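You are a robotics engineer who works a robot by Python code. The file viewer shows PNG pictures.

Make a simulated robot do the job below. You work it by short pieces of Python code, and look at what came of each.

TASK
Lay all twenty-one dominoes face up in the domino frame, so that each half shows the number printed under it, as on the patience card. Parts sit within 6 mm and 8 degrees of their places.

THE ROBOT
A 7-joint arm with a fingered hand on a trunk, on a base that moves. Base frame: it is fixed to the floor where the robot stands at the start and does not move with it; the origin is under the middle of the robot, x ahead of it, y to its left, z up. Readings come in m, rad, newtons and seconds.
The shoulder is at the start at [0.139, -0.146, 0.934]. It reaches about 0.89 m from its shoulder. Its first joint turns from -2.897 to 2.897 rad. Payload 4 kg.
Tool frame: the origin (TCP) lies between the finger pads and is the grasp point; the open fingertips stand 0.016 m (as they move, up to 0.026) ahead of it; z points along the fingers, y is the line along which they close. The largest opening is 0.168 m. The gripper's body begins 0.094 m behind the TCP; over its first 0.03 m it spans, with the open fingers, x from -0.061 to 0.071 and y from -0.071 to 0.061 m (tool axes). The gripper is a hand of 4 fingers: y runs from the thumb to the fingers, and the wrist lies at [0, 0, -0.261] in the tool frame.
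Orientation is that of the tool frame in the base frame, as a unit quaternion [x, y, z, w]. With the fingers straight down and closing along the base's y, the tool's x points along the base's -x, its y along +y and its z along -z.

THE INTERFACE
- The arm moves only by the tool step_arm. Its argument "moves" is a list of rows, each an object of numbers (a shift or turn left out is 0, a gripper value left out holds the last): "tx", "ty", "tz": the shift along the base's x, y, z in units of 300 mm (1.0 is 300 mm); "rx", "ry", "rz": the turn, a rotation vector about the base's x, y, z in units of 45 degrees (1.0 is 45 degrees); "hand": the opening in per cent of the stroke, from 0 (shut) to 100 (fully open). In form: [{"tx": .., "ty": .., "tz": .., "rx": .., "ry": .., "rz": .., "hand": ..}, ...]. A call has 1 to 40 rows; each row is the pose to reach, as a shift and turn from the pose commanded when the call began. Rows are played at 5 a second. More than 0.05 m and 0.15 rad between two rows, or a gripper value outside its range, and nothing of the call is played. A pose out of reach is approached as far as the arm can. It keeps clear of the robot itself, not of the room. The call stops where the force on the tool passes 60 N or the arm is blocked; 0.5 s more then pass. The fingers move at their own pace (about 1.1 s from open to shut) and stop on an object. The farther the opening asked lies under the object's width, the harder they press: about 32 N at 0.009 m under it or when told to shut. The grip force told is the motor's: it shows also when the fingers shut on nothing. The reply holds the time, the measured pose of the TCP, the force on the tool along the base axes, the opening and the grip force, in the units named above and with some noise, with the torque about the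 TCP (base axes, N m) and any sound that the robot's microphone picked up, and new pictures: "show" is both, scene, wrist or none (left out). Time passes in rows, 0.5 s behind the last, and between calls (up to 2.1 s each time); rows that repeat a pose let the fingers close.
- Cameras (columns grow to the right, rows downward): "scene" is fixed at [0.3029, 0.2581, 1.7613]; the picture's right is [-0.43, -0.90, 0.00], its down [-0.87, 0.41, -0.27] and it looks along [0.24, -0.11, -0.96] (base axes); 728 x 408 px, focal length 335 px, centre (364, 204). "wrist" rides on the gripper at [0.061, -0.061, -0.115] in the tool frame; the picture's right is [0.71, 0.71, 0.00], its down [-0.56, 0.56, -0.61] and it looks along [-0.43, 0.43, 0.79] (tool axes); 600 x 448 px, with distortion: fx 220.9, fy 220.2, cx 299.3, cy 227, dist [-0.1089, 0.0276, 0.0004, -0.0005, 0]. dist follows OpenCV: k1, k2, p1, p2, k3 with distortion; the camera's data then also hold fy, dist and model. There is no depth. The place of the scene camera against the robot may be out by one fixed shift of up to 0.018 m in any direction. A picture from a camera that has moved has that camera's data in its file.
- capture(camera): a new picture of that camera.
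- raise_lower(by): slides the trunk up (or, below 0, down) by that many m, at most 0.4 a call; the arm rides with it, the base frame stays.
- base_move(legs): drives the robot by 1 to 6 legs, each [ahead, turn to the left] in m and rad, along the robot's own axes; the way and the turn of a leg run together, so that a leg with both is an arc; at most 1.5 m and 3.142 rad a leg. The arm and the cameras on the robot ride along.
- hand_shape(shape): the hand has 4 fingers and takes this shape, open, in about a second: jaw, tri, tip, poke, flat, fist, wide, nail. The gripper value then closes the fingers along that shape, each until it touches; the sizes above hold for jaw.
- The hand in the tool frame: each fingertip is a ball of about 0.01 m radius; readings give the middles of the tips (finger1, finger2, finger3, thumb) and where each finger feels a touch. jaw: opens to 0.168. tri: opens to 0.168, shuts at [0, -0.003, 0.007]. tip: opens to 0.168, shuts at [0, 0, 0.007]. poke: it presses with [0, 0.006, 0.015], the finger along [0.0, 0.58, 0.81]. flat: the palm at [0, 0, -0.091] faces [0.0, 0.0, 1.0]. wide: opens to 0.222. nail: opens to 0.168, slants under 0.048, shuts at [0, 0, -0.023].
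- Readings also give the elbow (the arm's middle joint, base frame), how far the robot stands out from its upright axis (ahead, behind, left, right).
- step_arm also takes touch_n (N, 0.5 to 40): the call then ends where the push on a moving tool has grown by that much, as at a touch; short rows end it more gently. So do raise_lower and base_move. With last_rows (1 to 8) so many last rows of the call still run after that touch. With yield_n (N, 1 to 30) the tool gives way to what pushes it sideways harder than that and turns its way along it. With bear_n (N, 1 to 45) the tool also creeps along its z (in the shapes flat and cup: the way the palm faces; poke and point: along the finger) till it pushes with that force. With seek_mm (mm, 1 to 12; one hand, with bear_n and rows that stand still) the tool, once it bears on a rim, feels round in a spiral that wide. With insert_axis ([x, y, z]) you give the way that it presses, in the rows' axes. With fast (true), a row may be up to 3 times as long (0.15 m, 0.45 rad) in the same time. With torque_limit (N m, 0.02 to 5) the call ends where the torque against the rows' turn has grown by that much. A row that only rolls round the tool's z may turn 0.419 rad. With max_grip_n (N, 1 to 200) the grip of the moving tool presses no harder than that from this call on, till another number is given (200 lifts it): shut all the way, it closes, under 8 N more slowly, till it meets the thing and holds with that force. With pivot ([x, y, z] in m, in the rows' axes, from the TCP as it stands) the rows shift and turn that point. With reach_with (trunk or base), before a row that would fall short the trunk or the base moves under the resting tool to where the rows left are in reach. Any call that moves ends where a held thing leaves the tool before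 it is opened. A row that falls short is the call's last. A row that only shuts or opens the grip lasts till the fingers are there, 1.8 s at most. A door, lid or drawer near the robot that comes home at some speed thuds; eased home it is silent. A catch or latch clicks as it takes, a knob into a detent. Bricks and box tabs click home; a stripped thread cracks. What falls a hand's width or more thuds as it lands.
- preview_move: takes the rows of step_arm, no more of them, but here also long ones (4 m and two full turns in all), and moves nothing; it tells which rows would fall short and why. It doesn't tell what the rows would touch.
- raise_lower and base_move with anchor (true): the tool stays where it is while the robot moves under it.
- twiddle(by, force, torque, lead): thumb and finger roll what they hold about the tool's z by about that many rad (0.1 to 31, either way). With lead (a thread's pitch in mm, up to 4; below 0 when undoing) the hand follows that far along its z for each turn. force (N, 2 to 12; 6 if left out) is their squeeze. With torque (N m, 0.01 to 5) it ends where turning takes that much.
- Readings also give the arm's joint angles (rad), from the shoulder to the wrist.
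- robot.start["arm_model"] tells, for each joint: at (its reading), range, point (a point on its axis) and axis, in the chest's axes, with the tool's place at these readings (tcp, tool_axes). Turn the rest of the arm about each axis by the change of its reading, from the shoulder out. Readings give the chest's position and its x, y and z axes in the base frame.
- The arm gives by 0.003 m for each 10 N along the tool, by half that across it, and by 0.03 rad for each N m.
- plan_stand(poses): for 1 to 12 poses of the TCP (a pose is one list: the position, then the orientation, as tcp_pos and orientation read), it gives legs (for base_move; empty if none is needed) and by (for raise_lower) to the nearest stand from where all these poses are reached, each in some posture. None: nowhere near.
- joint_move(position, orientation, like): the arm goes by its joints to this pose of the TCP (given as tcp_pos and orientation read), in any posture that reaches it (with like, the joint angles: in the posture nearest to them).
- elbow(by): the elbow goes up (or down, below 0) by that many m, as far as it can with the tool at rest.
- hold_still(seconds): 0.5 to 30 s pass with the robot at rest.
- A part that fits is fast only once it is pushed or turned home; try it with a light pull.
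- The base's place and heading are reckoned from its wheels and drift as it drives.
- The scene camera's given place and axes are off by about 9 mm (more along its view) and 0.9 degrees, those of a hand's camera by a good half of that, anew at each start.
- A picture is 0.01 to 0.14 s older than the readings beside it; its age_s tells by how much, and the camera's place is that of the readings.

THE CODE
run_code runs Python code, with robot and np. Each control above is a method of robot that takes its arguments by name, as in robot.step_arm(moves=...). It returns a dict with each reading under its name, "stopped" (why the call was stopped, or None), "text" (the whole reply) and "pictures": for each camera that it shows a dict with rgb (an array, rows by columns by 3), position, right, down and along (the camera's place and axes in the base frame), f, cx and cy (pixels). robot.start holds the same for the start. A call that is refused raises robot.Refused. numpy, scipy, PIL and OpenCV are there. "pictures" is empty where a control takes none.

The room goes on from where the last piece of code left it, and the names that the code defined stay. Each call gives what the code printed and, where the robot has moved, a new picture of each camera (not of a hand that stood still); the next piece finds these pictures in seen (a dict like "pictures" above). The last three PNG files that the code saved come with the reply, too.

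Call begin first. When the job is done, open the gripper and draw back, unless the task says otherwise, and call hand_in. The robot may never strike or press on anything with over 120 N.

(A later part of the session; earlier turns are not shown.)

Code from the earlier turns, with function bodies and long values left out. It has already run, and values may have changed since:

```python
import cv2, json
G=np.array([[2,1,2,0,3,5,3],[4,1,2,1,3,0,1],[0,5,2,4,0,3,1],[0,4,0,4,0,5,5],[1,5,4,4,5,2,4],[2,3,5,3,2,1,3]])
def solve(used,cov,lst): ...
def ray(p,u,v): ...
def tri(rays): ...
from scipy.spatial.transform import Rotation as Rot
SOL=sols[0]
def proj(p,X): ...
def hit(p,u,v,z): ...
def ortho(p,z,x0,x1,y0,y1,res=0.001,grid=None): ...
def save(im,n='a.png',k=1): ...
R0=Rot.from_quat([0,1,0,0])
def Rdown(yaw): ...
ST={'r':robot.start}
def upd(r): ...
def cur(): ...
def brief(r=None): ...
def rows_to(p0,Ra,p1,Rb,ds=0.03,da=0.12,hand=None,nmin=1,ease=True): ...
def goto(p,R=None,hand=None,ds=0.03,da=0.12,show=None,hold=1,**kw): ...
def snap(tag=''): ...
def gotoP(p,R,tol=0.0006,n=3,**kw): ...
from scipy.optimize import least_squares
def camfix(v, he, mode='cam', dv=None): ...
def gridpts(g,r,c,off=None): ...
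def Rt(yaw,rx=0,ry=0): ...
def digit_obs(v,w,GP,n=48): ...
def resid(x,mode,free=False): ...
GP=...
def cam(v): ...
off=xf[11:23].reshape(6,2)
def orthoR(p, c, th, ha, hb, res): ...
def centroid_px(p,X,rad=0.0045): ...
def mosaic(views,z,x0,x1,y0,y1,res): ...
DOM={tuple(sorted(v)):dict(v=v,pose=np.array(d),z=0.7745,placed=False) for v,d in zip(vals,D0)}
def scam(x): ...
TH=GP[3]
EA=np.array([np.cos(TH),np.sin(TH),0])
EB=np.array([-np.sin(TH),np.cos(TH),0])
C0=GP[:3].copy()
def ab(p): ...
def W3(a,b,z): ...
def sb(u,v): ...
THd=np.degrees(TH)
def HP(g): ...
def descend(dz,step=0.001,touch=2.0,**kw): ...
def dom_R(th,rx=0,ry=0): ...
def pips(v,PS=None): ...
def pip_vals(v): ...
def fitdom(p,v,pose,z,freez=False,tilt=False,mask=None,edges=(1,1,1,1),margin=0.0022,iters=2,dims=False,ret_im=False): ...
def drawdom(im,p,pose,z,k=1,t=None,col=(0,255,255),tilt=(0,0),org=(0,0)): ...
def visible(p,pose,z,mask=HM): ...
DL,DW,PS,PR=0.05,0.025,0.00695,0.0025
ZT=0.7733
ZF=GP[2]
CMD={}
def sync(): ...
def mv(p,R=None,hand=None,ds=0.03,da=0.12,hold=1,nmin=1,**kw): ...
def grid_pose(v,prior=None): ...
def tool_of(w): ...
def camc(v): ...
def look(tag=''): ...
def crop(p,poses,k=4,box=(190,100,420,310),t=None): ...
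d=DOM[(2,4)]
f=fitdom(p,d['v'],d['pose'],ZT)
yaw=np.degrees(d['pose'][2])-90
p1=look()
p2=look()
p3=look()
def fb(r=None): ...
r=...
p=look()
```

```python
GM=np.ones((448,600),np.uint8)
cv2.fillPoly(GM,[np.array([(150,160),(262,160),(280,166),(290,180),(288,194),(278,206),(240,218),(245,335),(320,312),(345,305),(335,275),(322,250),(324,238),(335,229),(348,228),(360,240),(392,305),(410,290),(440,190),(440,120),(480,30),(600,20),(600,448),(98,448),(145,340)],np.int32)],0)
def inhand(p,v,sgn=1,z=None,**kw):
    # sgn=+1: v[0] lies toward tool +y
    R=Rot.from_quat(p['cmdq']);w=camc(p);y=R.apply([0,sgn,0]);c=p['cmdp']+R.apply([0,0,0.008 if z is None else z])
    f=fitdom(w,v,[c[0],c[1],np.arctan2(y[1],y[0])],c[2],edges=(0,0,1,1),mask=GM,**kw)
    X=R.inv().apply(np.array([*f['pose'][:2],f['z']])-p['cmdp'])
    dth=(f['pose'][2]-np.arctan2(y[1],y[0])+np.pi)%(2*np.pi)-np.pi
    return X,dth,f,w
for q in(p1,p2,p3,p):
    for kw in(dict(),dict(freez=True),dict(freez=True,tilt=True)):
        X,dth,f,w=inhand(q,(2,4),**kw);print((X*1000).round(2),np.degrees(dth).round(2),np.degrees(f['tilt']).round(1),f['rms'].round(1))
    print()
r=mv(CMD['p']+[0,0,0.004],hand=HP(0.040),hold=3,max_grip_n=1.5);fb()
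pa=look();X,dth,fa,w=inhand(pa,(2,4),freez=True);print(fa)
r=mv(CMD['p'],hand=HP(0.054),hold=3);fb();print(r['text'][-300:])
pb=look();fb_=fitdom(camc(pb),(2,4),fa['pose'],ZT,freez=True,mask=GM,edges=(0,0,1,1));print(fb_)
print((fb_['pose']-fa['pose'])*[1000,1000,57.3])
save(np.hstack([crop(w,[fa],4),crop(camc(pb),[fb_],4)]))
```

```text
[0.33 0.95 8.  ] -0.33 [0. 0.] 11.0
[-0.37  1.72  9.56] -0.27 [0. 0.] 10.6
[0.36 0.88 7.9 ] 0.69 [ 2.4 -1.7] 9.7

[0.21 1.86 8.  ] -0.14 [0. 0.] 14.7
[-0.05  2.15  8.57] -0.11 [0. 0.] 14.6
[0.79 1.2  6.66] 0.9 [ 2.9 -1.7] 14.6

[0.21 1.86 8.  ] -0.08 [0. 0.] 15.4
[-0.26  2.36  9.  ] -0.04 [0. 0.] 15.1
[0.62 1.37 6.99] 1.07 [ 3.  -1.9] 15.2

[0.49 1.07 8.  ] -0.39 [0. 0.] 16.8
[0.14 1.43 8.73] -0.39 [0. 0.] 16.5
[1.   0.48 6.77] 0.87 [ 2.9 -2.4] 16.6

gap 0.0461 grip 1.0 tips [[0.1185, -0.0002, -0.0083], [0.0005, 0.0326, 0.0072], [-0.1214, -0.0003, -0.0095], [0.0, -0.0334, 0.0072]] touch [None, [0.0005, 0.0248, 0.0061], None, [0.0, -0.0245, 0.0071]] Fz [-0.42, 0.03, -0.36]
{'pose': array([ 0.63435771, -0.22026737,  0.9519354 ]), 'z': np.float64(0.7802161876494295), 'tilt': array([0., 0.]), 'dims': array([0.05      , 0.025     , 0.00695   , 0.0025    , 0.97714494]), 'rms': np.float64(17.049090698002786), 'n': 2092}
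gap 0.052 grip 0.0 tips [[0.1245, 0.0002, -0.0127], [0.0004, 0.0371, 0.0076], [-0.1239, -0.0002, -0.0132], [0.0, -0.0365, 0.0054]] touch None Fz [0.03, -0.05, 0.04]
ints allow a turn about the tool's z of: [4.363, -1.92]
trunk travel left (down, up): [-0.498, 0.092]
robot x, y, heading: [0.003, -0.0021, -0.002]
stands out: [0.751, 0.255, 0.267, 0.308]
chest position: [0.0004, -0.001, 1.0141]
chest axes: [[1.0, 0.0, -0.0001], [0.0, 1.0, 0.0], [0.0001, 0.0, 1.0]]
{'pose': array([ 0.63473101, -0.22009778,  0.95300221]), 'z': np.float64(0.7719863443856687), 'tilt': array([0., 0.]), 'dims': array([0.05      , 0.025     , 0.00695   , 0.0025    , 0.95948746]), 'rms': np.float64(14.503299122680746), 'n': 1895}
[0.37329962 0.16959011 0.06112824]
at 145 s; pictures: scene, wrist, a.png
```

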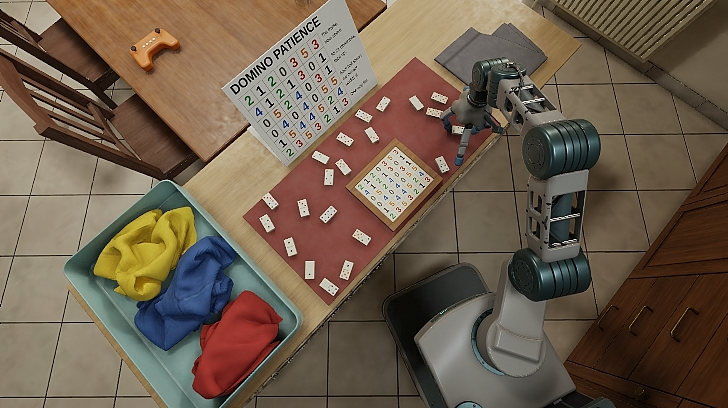

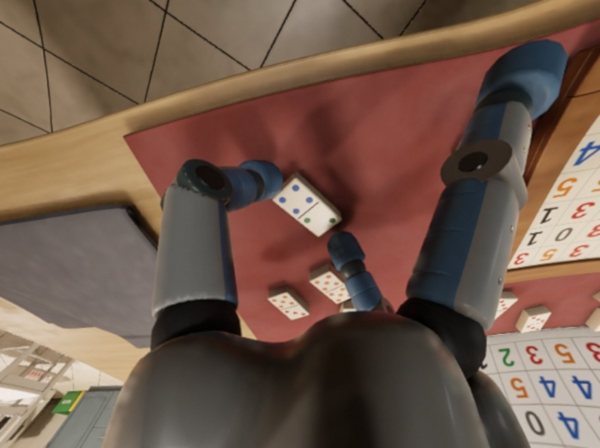

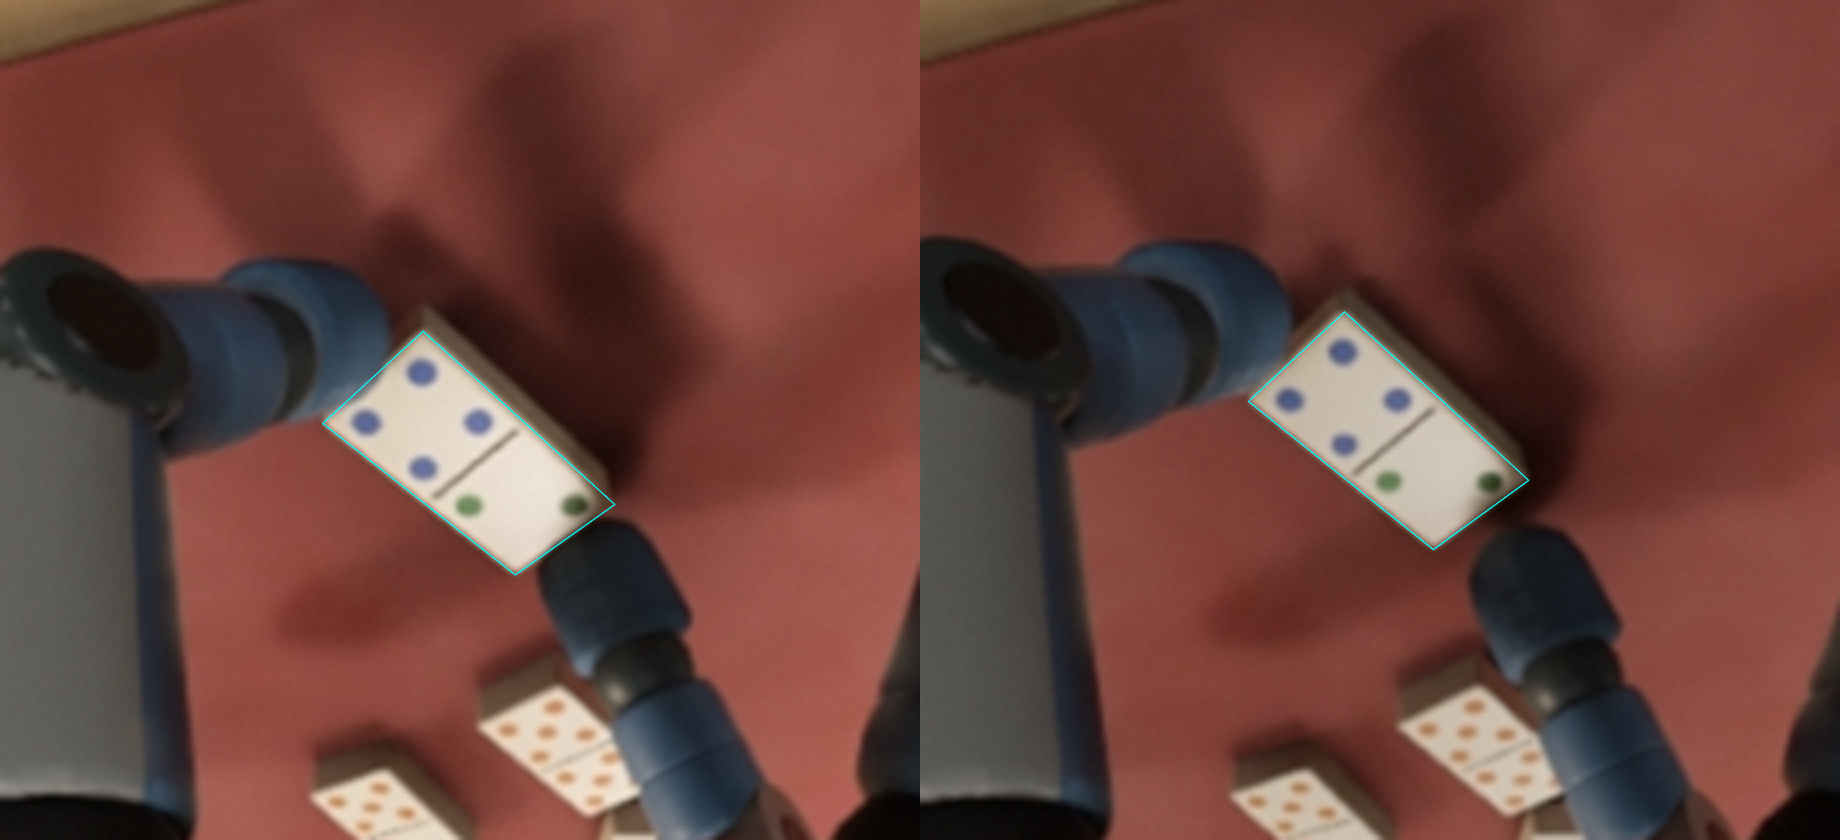

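```python
DOM[(2,4)]['pose']=fitdom(pb,(2,4),fa['pose'],ZT,mask=GM,edges=(0,0,1,1))['pose']
mv(CMD['p']+[0,0,0.04])
w=camc(p1);R=Rot.from_quat(p1['cmdq'])
for u in[(262,180),(240,185),(200,182),(190,250),(195,310),(346,248),(354,270),(368,297)]:
    o,dd=ray(w,*u);o=R.inv().apply(o-p1['cmdp']);dd=R.inv().apply(dd);print(u,(o-dd*o[0]/dd[0]).round(4))
def boxdist(P,c,th,h,z1):
    d=P[:,:2]-c[:2];a=d@[np.cos(th),np.sin(th)];b=d@[-np.sin(th),np.cos(th)]
    return np.sqrt(np.clip(abs(a)-h[0],0,None)**2+np.clip(abs(b)-h[1],0,None)**2+np.clip(P[:,2]-z1,0,None)**2)
def spheres(gap):
    y=gap/2+0.009;S_=[]
    for s in(1,-1):
        tip=np.array([0,s*y,0.0068]);kn=np.array([0,s*(0.045+y*0.45),-0.035])
        for t in np.linspace(0,1,6):S_.append([*(tip+(kn-tip)*t),0.0097+0.003*min(t*4,1)])
        for t in np.linspace(0,1,4):S_.append([*(kn+(np.array([0,s*0.05,-0.1])-kn)*t),0.014])
        for tip in([s*0.125,0,-0.0125],[s*0.117,0,-0.0065]):S_.append([*tip,0.0105])
        for t in np.linspace(0,1,5):S_.append([*(np.array([s*0.12,0,-0.0125])*(1-t)+t*np.array([s*0.05,0,-0.1])),0.014])
    S_+=[[0.066,-0.066,-0.125,0.03],[0,0,-0.13,0.07],[0,0,-0.2,0.06],[0,0,-0.26,0.07]]
    return np.array(S_)
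def clear(pos,yaw,gap,skip=None):
    S_=spheres(gap);P=Rdown(yaw).apply(S_[:,:3])+pos;rad=S_[:,3];out={}
    for k,d in DOM.items():
        if k!=skip: out[k]=(boxdist(P,d['pose'],d['pose'][2],(DL/2,DW/2),d['z'])-rad).min()
    Q=ab(P)
    if np.abs(ab(pos)-0).max()>0.1: out['frame']=(boxdist(P,C0,TH,(0.0995,0.1127),ZF+0.003)-rad).min()
    out['tray']=(np.hypot(np.clip(0.445-Q[:,1],0,None),np.clip(P[:,2]-0.90,0,None))-rad).min()
    n=np.radians(34);dc=(0.275-Q[:,0])*np.cos(n)+(P[:,2]-0.763)*np.sin(n)
    out['card']=(np.hypot(np.clip(dc,0,None),np.clip(abs(Q[:,1]+0.018)-0.206,0,None))-rad).min()
    out['cloth']=(np.hypot(np.clip(Q[:,1]+0.418,0,None),np.clip(P[:,2]-0.778,0,None))-rad).min()
    return sorted([(round(float(v)*1000,1),str(k)) for k,v in out.items()])[:3]
for d in DOM.values(): d['z']=ZT
for k,d in DOM.items():
    y=np.degrees(d['pose'][2]);c=np.array([*d['pose'][:2],0.7822])
    print(k,'end',clear(c,y-90,0.058,k),' | side',clear(c,y,0.033,k)[:1],clear(c,y-180,0.033,k)[:1])
```

```text
(262, 180) [ 0.     -0.0404  0.0059]
(240, 185) [ 0.     -0.0515 -0.0163]
(200, 182) [ 0.     -0.0679 -0.0357]
(190, 250) [ 0.     -0.0574 -0.0706]
(195, 310) [ 0.     -0.0483 -0.0886]
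(346, 248) [0.     0.046  0.0083]
(354, 270) [-0.      0.0504 -0.0124]
(368, 297) [ 0.      0.0617 -0.0309]
(2, 3) end [(-14.0, 'card'), (6.4, '(4, 5)'), (32.4, '(0, 0)')]  | side [(5.3, '(0, 3)')] [(5.3, '(0, 3)')]
(4, 5) end [(5.4, '(3, 3)'), (7.2, 'card'), (11.6, '(0, 3)')]  | side [(-14.0, 'card')] [(-14.0, 'card')]
(0, 0) end [(0.6, '(5, 5)'), (26.8, '(2, 3)'), (31.5, '(3, 5)')]  | side [(11.2, '(3, 5)')] [(11.2, '(3, 5)')]
(3, 5) end [(0.2, 'cloth'), (27.2, '(0, 0)'), (31.5, '(5, 5)')]  | side [(4.6, '(5, 5)')] [(4.6, '(5, 5)')]
(3, 3) end [(5.5, '(2, 2)'), (5.5, '(4, 5)'), (11.2, '(0, 2)')]  | side [(-14.0, 'card')] [(-14.0, 'card')]
(0, 3) end [(3.3, '(4, 5)'), (8.6, 'frame'), (15.7, '(0, 5)')]  | side [(2.8, 'card')] [(2.8, 'card')]
(0, 2) end [(0.9, '(0, 5)'), (9.4, 'card'), (10.7, '(2, 2)')]  | side [(-14.0, 'card')] [(-14.0, 'card')]
(5, 5) end [(-1.9, '(0, 0)'), (24.3, '(2, 4)'), (32.7, '(3, 5)')]  | side [(4.4, '(3, 5)')] [(4.4, '(3, 5)')]
(0, 5) end [(-1.0, 'frame'), (7.7, '(0, 3)'), (7.9, '(0, 2)')]  | side [(-0.6, '(2, 2)')] [(-0.6, '(2, 2)')]
(3, 4) end [(11.6, 'tray'), (21.9, '(1, 2)'), (49.6, '(1, 3)')]  | side [(12.8, '(1, 1)')] [(12.8, '(1, 1)')]
(2, 2) end [(3.0, 'frame'), (3.3, '(0, 2)'), (7.4, '(0, 5)')]  | side [(4.9, '(4, 4)')] [(4.9, '(4, 4)')]
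(2, 4) end [(18.5, '(1, 4)'), (26.5, '(5, 5)'), (32.8, 'cloth')]  | side [(29.2, '(5, 5)')] [(29.2, '(5, 5)')]
(1, 2) end [(-14.0, 'tray'), (4.9, '(1, 3)'), (18.2, '(3, 4)')]  | side [(7.3, '(1, 1)')] [(7.3, '(1, 1)')]
(1, 3) end [(4.9, '(1, 2)'), (21.6, 'frame'), (23.4, '(3, 4)')]  | side [(26.9, '(4, 4)')] [(26.9, '(4, 4)')]
(1, 4) end [(3.0, 'frame'), (49.7, '(2, 4)'), (100.2, '(5, 5)')]  | side [(-2.1, 'frame')] [(-2.1, 'frame')]
(4, 4) end [(5.1, '(2, 5)'), (28.1, '(1, 3)'), (35.9, 'frame')]  | side [(3.0, 'frame')] [(3.0, 'frame')]
(2, 5) end [(3.0, 'frame'), (8.0, '(1, 5)'), (25.3, '(0, 4)')]  | side [(4.9, '(4, 4)')] [(4.9, '(4, 4)')]
(0, 1) end [(-22.8, 'tray'), (4.9, '(1, 5)'), (16.0, '(0, 4)')]  | side [(-6.6, 'tray')] [(-6.6, 'tray')]
(1, 5) end [(3.2, '(0, 4)'), (8.7, '(0, 1)'), (21.0, '(1, 1)')]  | side [(4.9, '(2, 5)')] [(4.9, '(2, 5)')]
(0, 4) end [(-14.0, 'tray'), (0.8, '(0, 1)'), (22.1, '(1, 5)')]  | side [(2.1, '(1, 5)')] [(-9.4, 'tray')]
(1, 1) end [(-19.4, 'tray'), (18.1, '(0, 1)'), (25.0, '(4, 4)')]  | side [(10.6, '(3, 4)')] [(10.6, '(3, 4)')]
at 146 s; pictures: scene, wrist
```

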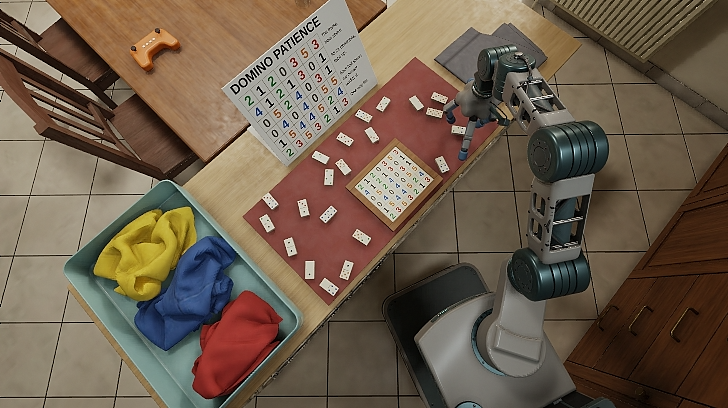

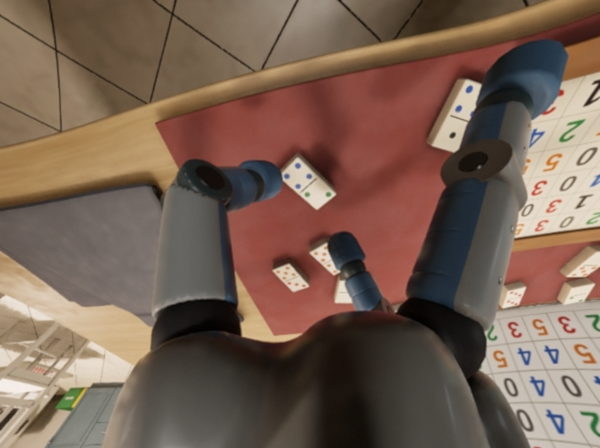

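```python
CMD['yaw']=(CMD['R']*R0.inv()).as_euler('xyz',degrees=True)[2];CMD['gap']=0.054
def mvy(p,yaw=None,gap=None,ds=0.03,da=0.12,hold=1,check=None,**kw):
    p=np.array(p,float);yaw=CMD['yaw'] if yaw is None else yaw
    p0=CMD['p'].copy();y0=CMD['yaw'];n=max(1,int(np.ceil(abs(yaw-y0)/150)))
    if np.linalg.norm(p-p0)>0.02 or abs(yaw-y0)>5:
        for t in np.linspace(0,1,25):
            c=[x for x in clear_env(p0+(p-p0)*t,y0+(yaw-y0)*t,max(gap or 0,CMD['gap'],0.035)) if x[0]<3]
            assert not c,('path',t,c)
    for i in range(1,n+1):
        y=y0+(yaw-y0)*i/n
        r=mv(p0+(p-p0)*i/n,Rdown(y),hand=None if gap is None else HP(gap),ds=ds,da=da,hold=hold if i==n else 0,**kw)
        CMD['yaw']=y
        if gap is not None: CMD['gap']=gap
        if r['stopped']:
            if 'touch_n' in kw: return r
            raise RuntimeError(r['stopped'])
    q,Rq=cur()
    if np.linalg.norm(q-p)>0.005 or (Rq*CMD['R'].inv()).magnitude()>0.03: raise RuntimeError('off pose '+r['text'])
    return r
def clear_env(pos,yaw,gap):
    S_=spheres(gap);P=Rdown(yaw).apply(S_[:,:3])+pos;rad=S_[:,3];Q=ab(P)
    a=(np.hypot(np.clip(0.445-Q[:,1],0,None),np.clip(P[:,2]-0.90,0,None))-rad).min()
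    n=np.radians(34);dc=(0.275-Q[:,0])*np.cos(n)+(P[:,2]-0.763)*np.sin(n)
    b=(np.hypot(np.clip(dc,0,None),np.clip(abs(Q[:,1]+0.018)-0.206,0,None))-rad).min()
    return [(a*1000,'tray'),(b*1000,'card')]
ZTR=0.825
def safe_pt(p):
    a,b=ab(p);return W3(min(a,0.14),np.clip(b,-0.33,0.25),ZTR)
def travel(p,yaw,gap=None):
    "to above p at transit height, turning only in the free zone"
    p=np.array([p[0],p[1],ZTR])
    if CMD['p'][2]<ZTR-0.002: mvy([*CMD['p'][:2],ZTR],ds=0.012,hold=0)
    s0=safe_pt(CMD['p']);s1=safe_pt(p)
    if np.linalg.norm(s0-CMD['p'])>0.003 and abs(yaw-CMD['yaw'])>3: mvy(s0,hold=0)
    if np.linalg.norm(s1-p)>0.003 and abs(yaw-CMD['yaw'])>3: mvy(s1,yaw,gap,hold=0)
    return mvy(p,yaw,gap)
def yaw_in(y,lo=-215,hi=75):
    c=[y+360*i for i in(-1,0,1) if lo<=y+360*i<=hi];return c[0] if c else None
HELD={};GRIP=1.5;ZG=0.7822
def wrap(a): return (a+np.pi)%(2*np.pi)-np.pi
def pick(k,sgn=1,mode='end',lo=-215,hi=75,dyaw=0,along=0,zg=None,minclear=1.5):
    "end: v[0] toward tool +y if sgn=1; side: v[0] toward tool -x if sgn=1"
    d=DOM[k];zg=(zg or ZG)+d['z']-ZT;gap=0.058 if mode=='end' else 0.034
    def target():
        th=d['pose'][2]
        y=yaw_in(np.degrees(th)+(-90 if mode=='end' else 0)+(0 if sgn==1 else 180)+dyaw,lo,hi)
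        R=Rdown(y);c=np.array([*d['pose'][:2],zg])+along*np.array([np.cos(th),np.sin(th),0])-R.apply([0,0.0005,0])
        return c,y
    c,y=target();cl=clear(c,y,gap,k);assert cl[0][0]>minclear,cl
    travel(c,y,gap);mvy([*c[:2],zg+0.02],hold=2)
    p=look();f=fitdom(p,d['v'],d['pose'],d['z'],mask=GM,edges=(1,1,1,1),iters=3)
    e=(f['pose']-d['pose'])*[1000,1000,57.3]
    print(k,'seen off by',e.round(1),'rms %.0f'%f['rms'],'clear',cl[:2])
    HELD['pre']=(p,f)
    assert np.abs(e[:2]).max()<4 and abs(e[2])<5
    d['pose']=f['pose'];c,y=target()
    mvy([*c[:2],zg+0.012],y,hold=0)
    r=mvy(c,ds=0.003,hold=2,touch_n=3)
    assert not r['stopped'] and not r.get('touch'),r['text']
    r=mvy(c,gap=0.040 if mode=='end' else 0.015,hold=8,max_grip_n=GRIP)
    t0=r.get('touch')
    r=mvy(c+[0,0,0.02],ds=0.005,hold=2)
    t=r.get('touch');print(' held gap',r['finger_gap'],'side z',r['fingertips'][0][2],r['fingertips'][2][2],'touch at grip',t0)
    assert t and t[1] and t[3],r['text']
    HELD.update(k=k,sgn=sgn,mode=mode,zt=zg-d['z'],c=c,y=y)
    return measure_held()
def measure_held(p=None,verbose=True):
    k=HELD['k'];d=DOM[k];p=p or look();R=Rot.from_quat(p['cmdq']);w=camc(p)
    if 'X' in HELD and HELD.get('Xk')==(k,tuple(HELD['c'])): X0,a0=HELD['X'],HELD['ang']
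    else:
        X0=Rdown(HELD['y']).inv().apply(np.array([*d['pose'][:2],d['z']])-HELD['c']);a0=d['pose'][2]-np.radians(HELD['y'])
    yaw=(R*R0.inv()).as_euler('xyz')[2];c=p['cmdp']+R.apply(X0)
    ed=(0,0,1,1) if HELD['mode']=='end' else (1,1,0,0)
    mk=GM if HELD['mode']=='end' else None
    f=fitdom(w,d['v'],[c[0],c[1],yaw+a0],p['cmdp'][2]-HELD['zt'],edges=ed,mask=mk)
    f2=fitdom(w,d['v'],f['pose'],f['z'],edges=ed,mask=mk,freez=True,tilt=True,iters=1)
    X=R.inv().apply(np.array([*f['pose'][:2],f['z']])-p['cmdp']);ang=wrap(f['pose'][2]-yaw)
    HELD.update(X=X,ang=ang,Xk=(k,tuple(HELD['c'])),view=(w,f))
    if verbose: print(' in hand',(X*1000).round(2),'ang %.1f'%np.degrees(ang),'rms %.0f'%f['rms'],'| free dz %.1f'%((f2['z']-f['z'])*1000),'tilt',np.degrees(f2['tilt']).round(1))
    return p
P=pick((1,3),sgn=-1)
save(np.hstack([crop(HELD['pre'][0],[HELD['pre'][1]]),crop(HELD['view'][0],[HELD['view'][1]])]))
```

```text
Traceback (most recent call last):
  File "code27", line 82, in <module>
    P=pick((1,3),sgn=-1)
  File "code27", line 50, in pick
    c,y=target();cl=clear(c,y,gap,k);assert cl[0][0]>minclear,cl
        ~~~~~~^^
  File "code27", line 48, in target
    R=Rdown(y);c=np.array([*d['pose'][:2],zg])+along*np.array([np.cos(th),np.sin(th),0])-R.apply([0,0.0005,0])
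  File "code4", line 3, in Rdown
    def Rdown(yaw): return Rot.from_euler('z',yaw,degrees=True)*R0
                           ~~~~~~~~~~~~~~~~~~~~~~~~~~~~~~~~~~~~^~~
ValueError: Found zero norm quaternions in `quat`.
at 146 s; pictures: none, as the robot has not moved
```

```python
P=pick((1,3),sgn=1)
save(np.hstack([crop(HELD['pre'][0],[HELD['pre'][1]]),crop(HELD['view'][0],[HELD['view'][1]])]))
```

```text
(1, 3) seen off by [2.  1.1 0.8] rms 12 clear [(4.9, '(1, 2)'), (21.9, 'frame')]
 held gap 0.0482 side z -0.0096 -0.0079 touch at grip [None, [0.0003, 0.0253, 0.0077], None, [-0.0001, -0.0259, 0.0076]]
 in hand [-1.45  0.98  8.9 ] ang 90.0 rms 12 | free dz 0.3 tilt [ 1.6 -2.9]
at 158 s; pictures: scene, wrist, a.png
```

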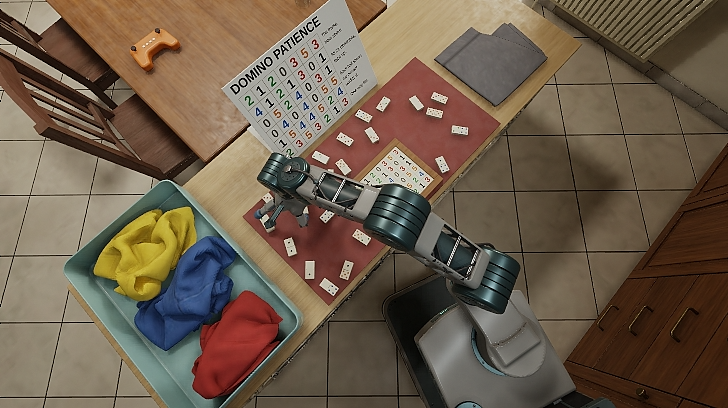

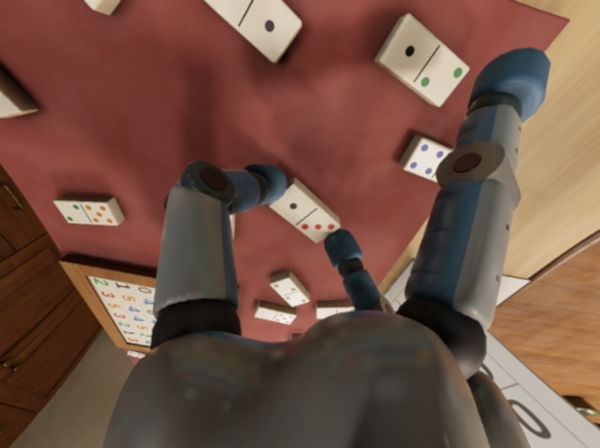

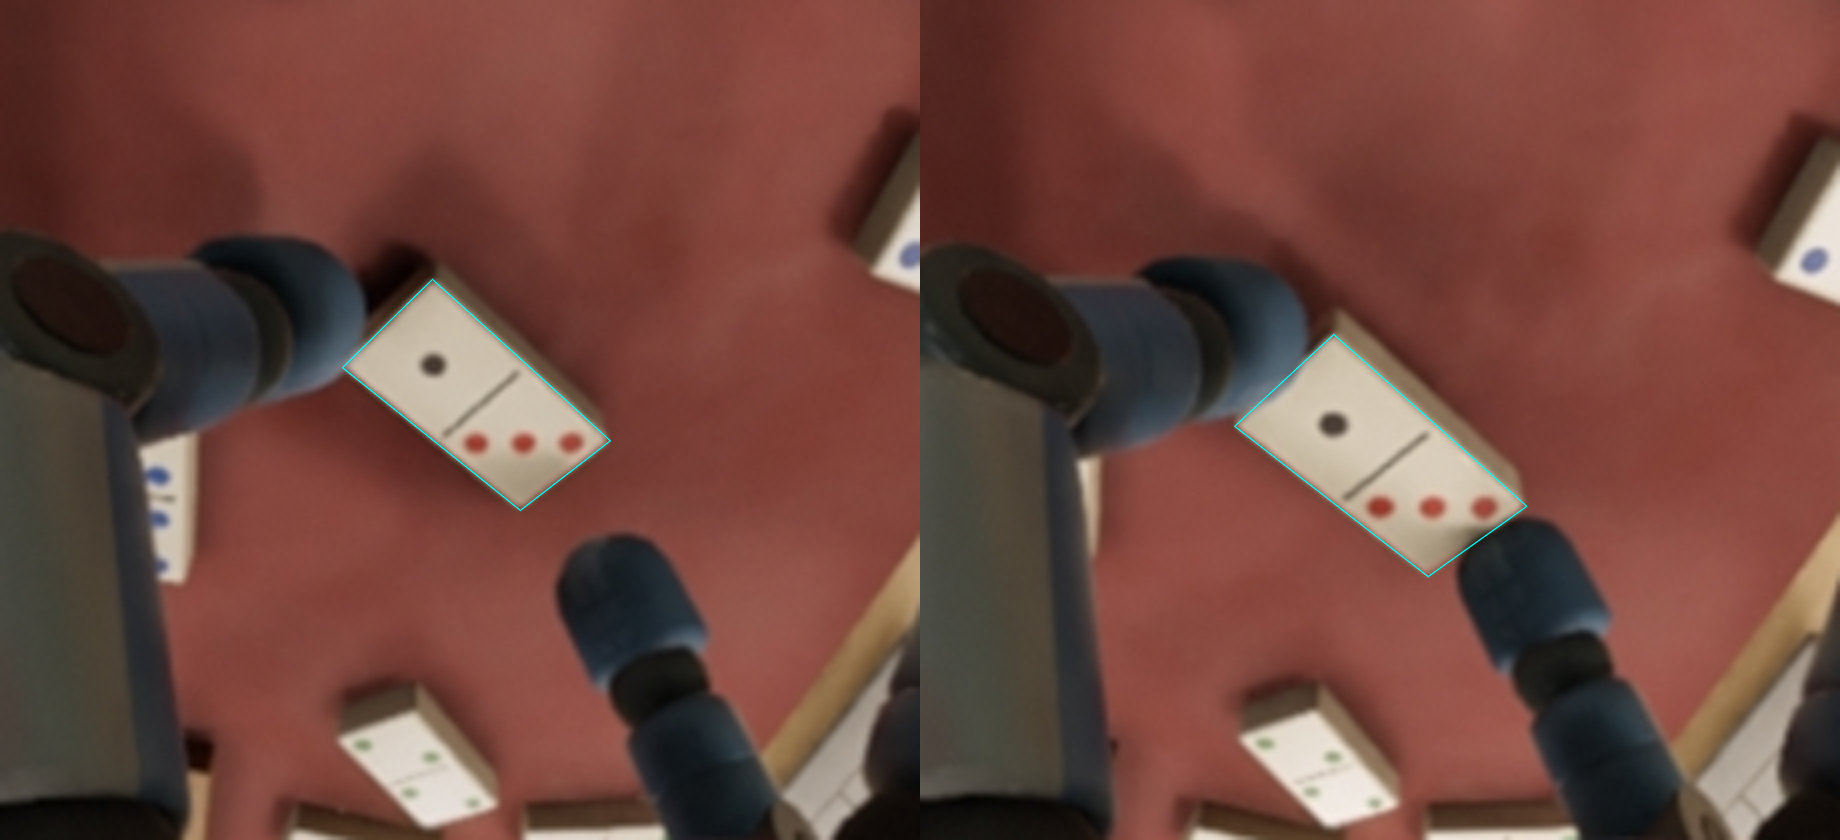

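```python
CELLS={k:(a,b) for k,a,b in SOL}
def nominal(k):
    a,b=CELLS[k];v=DOM[k]['v']
    if G[a]!=v[0]: a,b=b,a
    pa=np.array([2.5-a[0],3-a[1]])*GP[4];pb=np.array([2.5-b[0],3-b[1]])*GP[4]
    return (pa+pb)/2,np.arctan2(*(pa-pb)[::-1])
def boxmask(m,w,pose,z,t=0.0102,g=0.001):
    Rd=dom_R(pose[2]);cs=np.array([[a*(DL/2+g),b*(DW/2+g),c] for a in(-1,0,1) for b in(-1,1) for c in(0,-t)])@Rd.T+[pose[0],pose[1],z]
    uv=proj(w,cs)
    if (uv>-90).all(): cv2.fillConvexPoly(m,cv2.convexHull(np.round(uv).astype(np.int32)),0)
def moved(w,dv,about):
    Q=Rot.from_rotvec(dv[3:]).as_matrix();M=Q@np.stack([w['right'],w['down'],w['along']],1)
    q=dict(w);q.update(position=about+Q@(w['position']-about)+dv[:3],right=M[:,0],down=M[:,1],along=M[:,2]);return q
def held_world(p,w):
    # domino pose for the refined camera w (rigid with the camera)
    w0=camc(p);R=Rot.from_quat(p['cmdq'])
    M0=np.stack([w0['right'],w0['down'],w0['along']],1);M=np.stack([w['right'],w['down'],w['along']],1);Q=M@M0.T
    X=w['position']+Q@(p['cmdp']+R.apply(HELD['X'])-w0['position'])
    a=(R*R0.inv()).as_euler('xyz')[2]+HELD['ang'];dd=Q@[np.cos(a),np.sin(a),0]
    return np.array([X[0],X[1],np.arctan2(dd[1],dd[0])]),X[2]
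def refine(p,held=True,hm=None,use_dom=True,extra=None):
    w=p;m=(GM if hm is None else hm).copy()
    if held: boxmask(m,p,*held_world(p,p))
    if extra is not None: boxmask(m,p,*extra)
    m0=m.copy()
    for k,d in DOM.items():
        if d['placed']: boxmask(m,p,d['pose'],d['z'])
    O,_=digit_obs(p,p,GP);XS=[];US=[];WS=[]
    for r,c,u,v in O:
        q=proj(p,gridpts(GP,r+np.array([-.36,-.36,.36,.36,0,0,0,-.36,.36]),c+np.array([-.27,.27,-.27,.27,0,.27,-.27,0,0])));qi=np.round(q).astype(int)
        if (qi<1).any() or (qi[:,0]>598).any() or (qi[:,1]>446).any() or not m[qi[:,1],qi[:,0]].all(): continue
        XS.append(gridpts(GP,np.array([r]),np.array([c]),off)[0]);US.append((u,v));WS.append(1/0.25)
    nd=len(XS);fits={}
    if use_dom:
        for k,d in DOM.items():
            if d['placed'] and k not in d.get('skip',()) and visible(p,d['pose'],d['z'],m0):
                f=fitdom(p,d['v'],d['pose'],d['z'],edges=(0,0,0,0) if sum(k)>=2 else (1,1,1,1),mask=m0,margin=0.001,iters=1)
                if f and np.linalg.norm(f['pose'][:2]-d['pose'][:2])<0.004:
                    fits[k]=f
                    if sum(k)>=2: XS.append([*d['pose'][:2],d['z']]);US.append(proj(p,[*f['pose'][:2],f['z']]));WS.append(1/0.5)
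    if len(XS):
        XS=np.array(XS);US=np.array(US);WS=np.array(WS)
        sg=np.array([.0007,.0007,.0007,.003,.003,.002])
        s=least_squares(lambda t:np.r_[((proj(moved(p,t*sg,p['cmdp']),XS)-US)*WS[:,None]).ravel(),t],np.zeros(6),loss='soft_l1',f_scale=1.5)
        w=moved(p,s.x*sg,p['cmdp']);w['dv']=s.x*sg
    w['nd']=(nd,len(XS)-nd);w['mask']=m0;return w
def fab(pose): return np.array([*(ab(pose)*1000),np.degrees(wrap(pose[2]-TH))])
def where(tg=None,remeasure=True):
    p=look()
    if remeasure: measure_held(p,False)
    w=refine(p);pose,z=held_world(p,w);q=fab(pose);h=(z-0.010-ZF)*1000
    HELD['last']=(w,dict(pose=pose,z=z));t=ST['r'].get('touch')
    print('  at',q.round(1),'h %.1f'%h,'marks',w['nd'],'inhand',(HELD['X'][:2]*1000).round(1),'F',ST['r'].get('mean force'))
    if tg is not None:
        e=np.array(tg)-q;e[2]=(e[2]+180)%360-180;return e,h
def tcp_for(tg,h,lo=-215,hi=75):
    y=yaw_in(tg[2]+THd-np.degrees(HELD['ang']),lo,hi)
    return W3(tg[0]/1000,tg[1]/1000,ZF+0.010+h/1000)-Rdown(y).apply(HELD['X']),y
def nudge(e,dh=0,**kw):
    return mvy(CMD['p']+(e[0]*EA+e[1]*EB)/1000+[0,0,dh/1000],CMD['yaw']+e[2],hold=2,**kw)
def hover(tg,h=14):
    c,y=tcp_for(tg,h);travel(c,y);mvy(c,ds=0.008,hold=2);return where(tg)
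def showlast(n='a.png'):
    w,f=HELD['last'];fs=[f]+[dict(pose=d['pose'],z=d['z'],col=(255,0,255)) for d in DOM.values() if d['placed']]
    return crop(w,fs,3.5,box=(170,70,440,320))
print(nominal((1,3)))
e,h=hover((-64,-64.5,-90));print(e)
save(showlast())
```

```text
(array([-0.06556838, -0.06556838]), np.float64(-1.5707963267948966))
  at [-63.6 -63.9 -90.7] h 13.6 marks (15, 0) inhand [-1.2  0.9] F [-0.03, 0.51, -0.35]
[-0.36267559 -0.55608588  0.7287909 ]
at 163 s; pictures: scene, wrist, a.png
```

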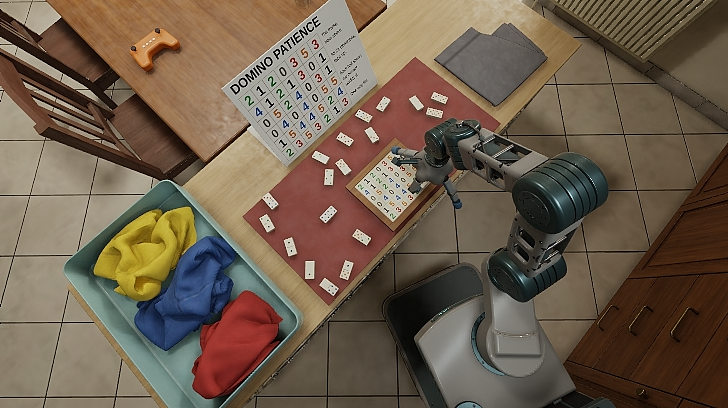

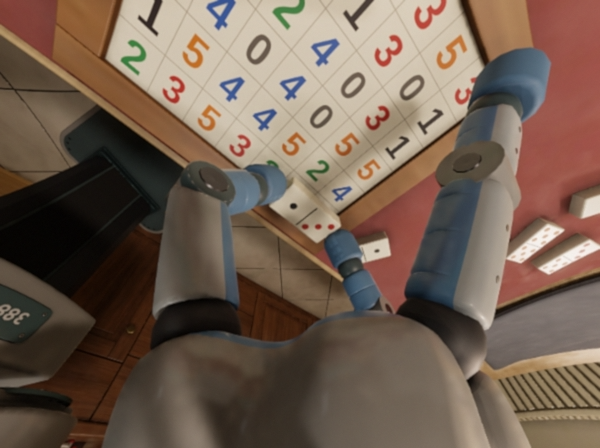

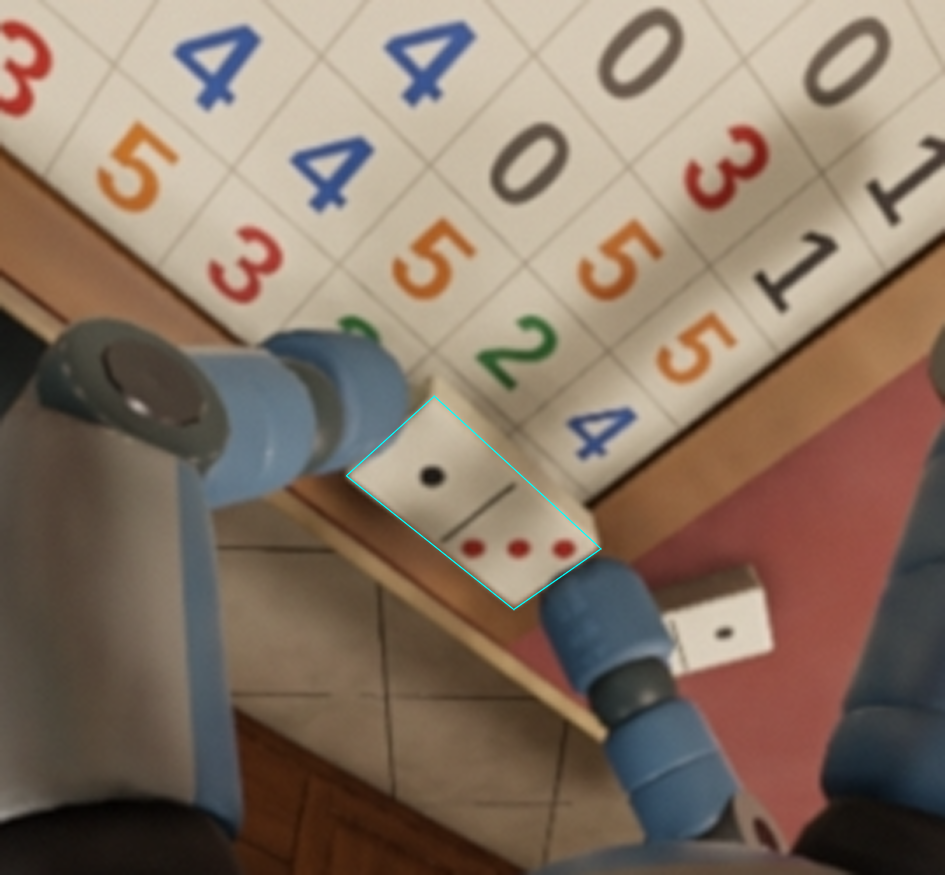

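```python
def where(tg=None):
    p=look();X0,a0=HELD['X'].copy(),HELD['ang']
    measure_held(p,False);dX=(HELD['X']-X0)[:2]*1000;da=np.degrees(HELD['ang']-a0)
    if sum(HELD['k'])<2 or(np.abs(dX).max()<0.6 and abs(da)<1.5): HELD['X'],HELD['ang']=X0,a0
    else: print('  (moved in the hand)')
    w=refine(p);pose,z=held_world(p,w);q=fab(pose);h=(z-0.010-ZF)*1000
    HELD['last']=(w,dict(pose=pose,z=z));t=ST['r'].get('touch')
    tt=None if not t else [None if x is None else round(x[2]*1000) for x in t]
    print('  at',q.round(1),'h %.1f'%h,'marks',w['nd'],'slip',dX.round(1),round(da,1),'F',ST['r'].get('mean force'),'touch z',tt)
    if tg is not None:
        e=np.array(tg)-q;e[2]=(e[2]+180)%360-180;return e,h
ent=(-64,-64.5,-90);tg=(-66,-66.5,-90)
nudge(e,6-h,ds=0.003);e,h=where(ent)
r=nudge(e*0.7,1.5-h,ds=0.0015,touch_n=2);print(r['stopped']);e,h=where(tg)
a1=showlast()
r=nudge(e,0,ds=0.001);e,h=where(tg)
save(np.hstack([a1,showlast()]))
```

```text
at [-64.5 -64.6 -90.2] h 6.4 marks (14, 0) slip [ 0. -0.] -0.1 F [-0.2, -0.13, -0.04] touch z [None, 8, None, 8]
stopped in row 5: the force on the tool changed by as much as was asked; the commanded pose now lies on the row's line, as far along as the tool got
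  at [-64.1 -64.7 -90. ] h 2.7 marks (14, 0) slip [-0.  -0.1] -0.1 F None touch z [None, 11, None, 8]
  at [-65.8 -66.4 -90. ] h 2.8 marks (14, 0) slip [ 0.  -0.1] -0.1 F [0.22, 0.37, 0.11] touch z [None, 10, None, 7]
at 167 s; pictures: scene, wrist, a.png
```

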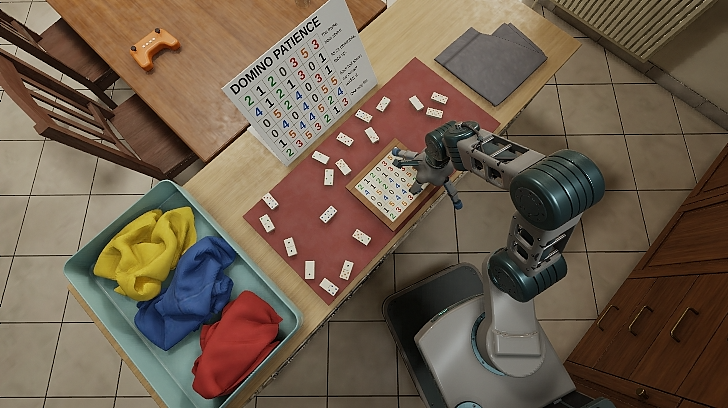

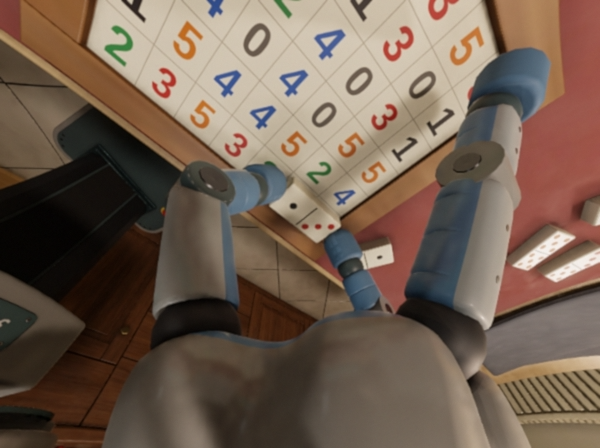

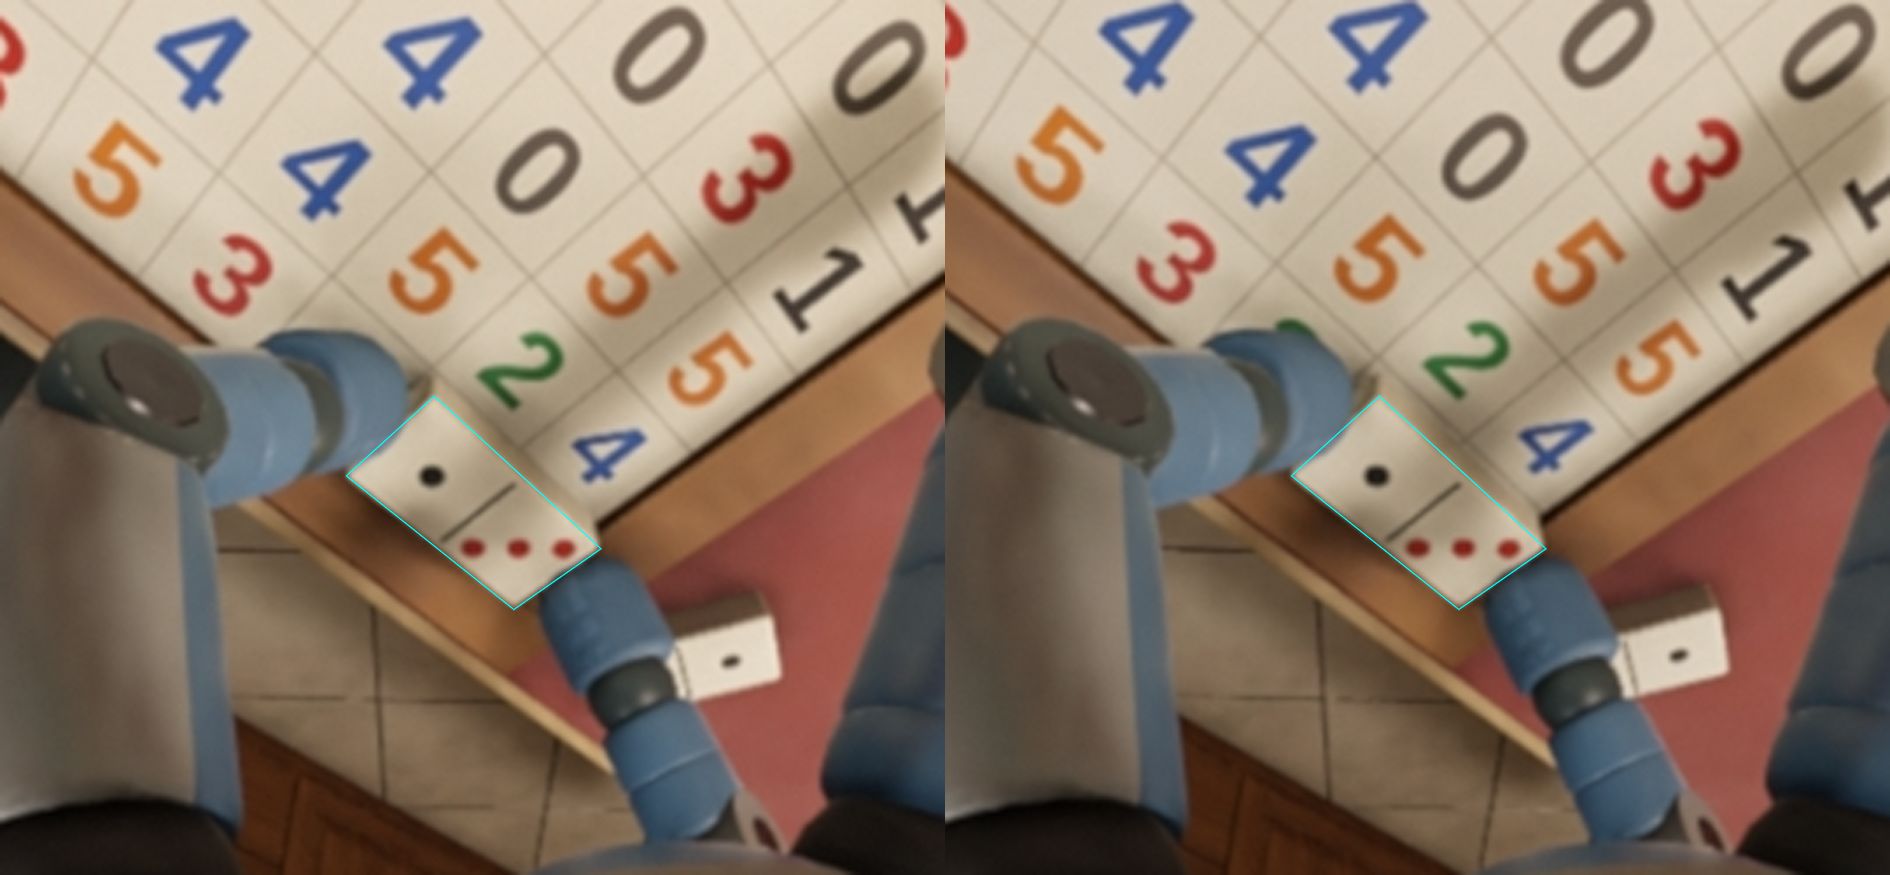

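```python
def release(gap=0.056,up=0.022):
    k=HELD['k'];d=DOM[k];w,f=HELD['last']
    mvy(CMD['p'],gap=gap,hold=3)
    mvy(CMD['p']+[0,0,up],ds=0.005,hold=2)
    d.update(pose=f['pose'].copy(),z=ZF+0.010,placed=False)
    p=look();w=refine(p,held=False,extra=(d['pose'],d['z']))
    g=fitdom(w,d['v'],d['pose'],d['z'],mask=GM,margin=0.001,edges=(0,0,0,0) if sum(k)>=3 else (1,1,1,1))
    g2=fitdom(w,d['v'],g['pose'],d['z'],mask=GM,margin=0.001,freez=True,edges=(1,1,1,1),iters=1)
    d.update(pose=g['pose'],placed=True);n,a=nominal(k)
    print(' laid',k,fab(g['pose']).round(1),'shift at release',(fab(g['pose'])-fab(f['pose'])).round(1),'off nominal',(ab(g['pose'])*1000-n*1000).round(1),'%.1f deg'%np.degrees(wrap(g['pose'][2]-TH-a)),'free dz %.1f'%((g2['z']-d['z'])*1000),'rms %.0f'%g['rms'])
    HELD['last']=(w,None);HELD['k']=None
release()
save(showlast())
```

```text
laid (1, 3) [-65.8 -65.8 -89.5] shift at release [0.  0.6 0.4] off nominal [-0.2 -0.2] 0.5 deg free dz 1.6 rms 15
at 170 s; pictures: scene, wrist, a.png
```

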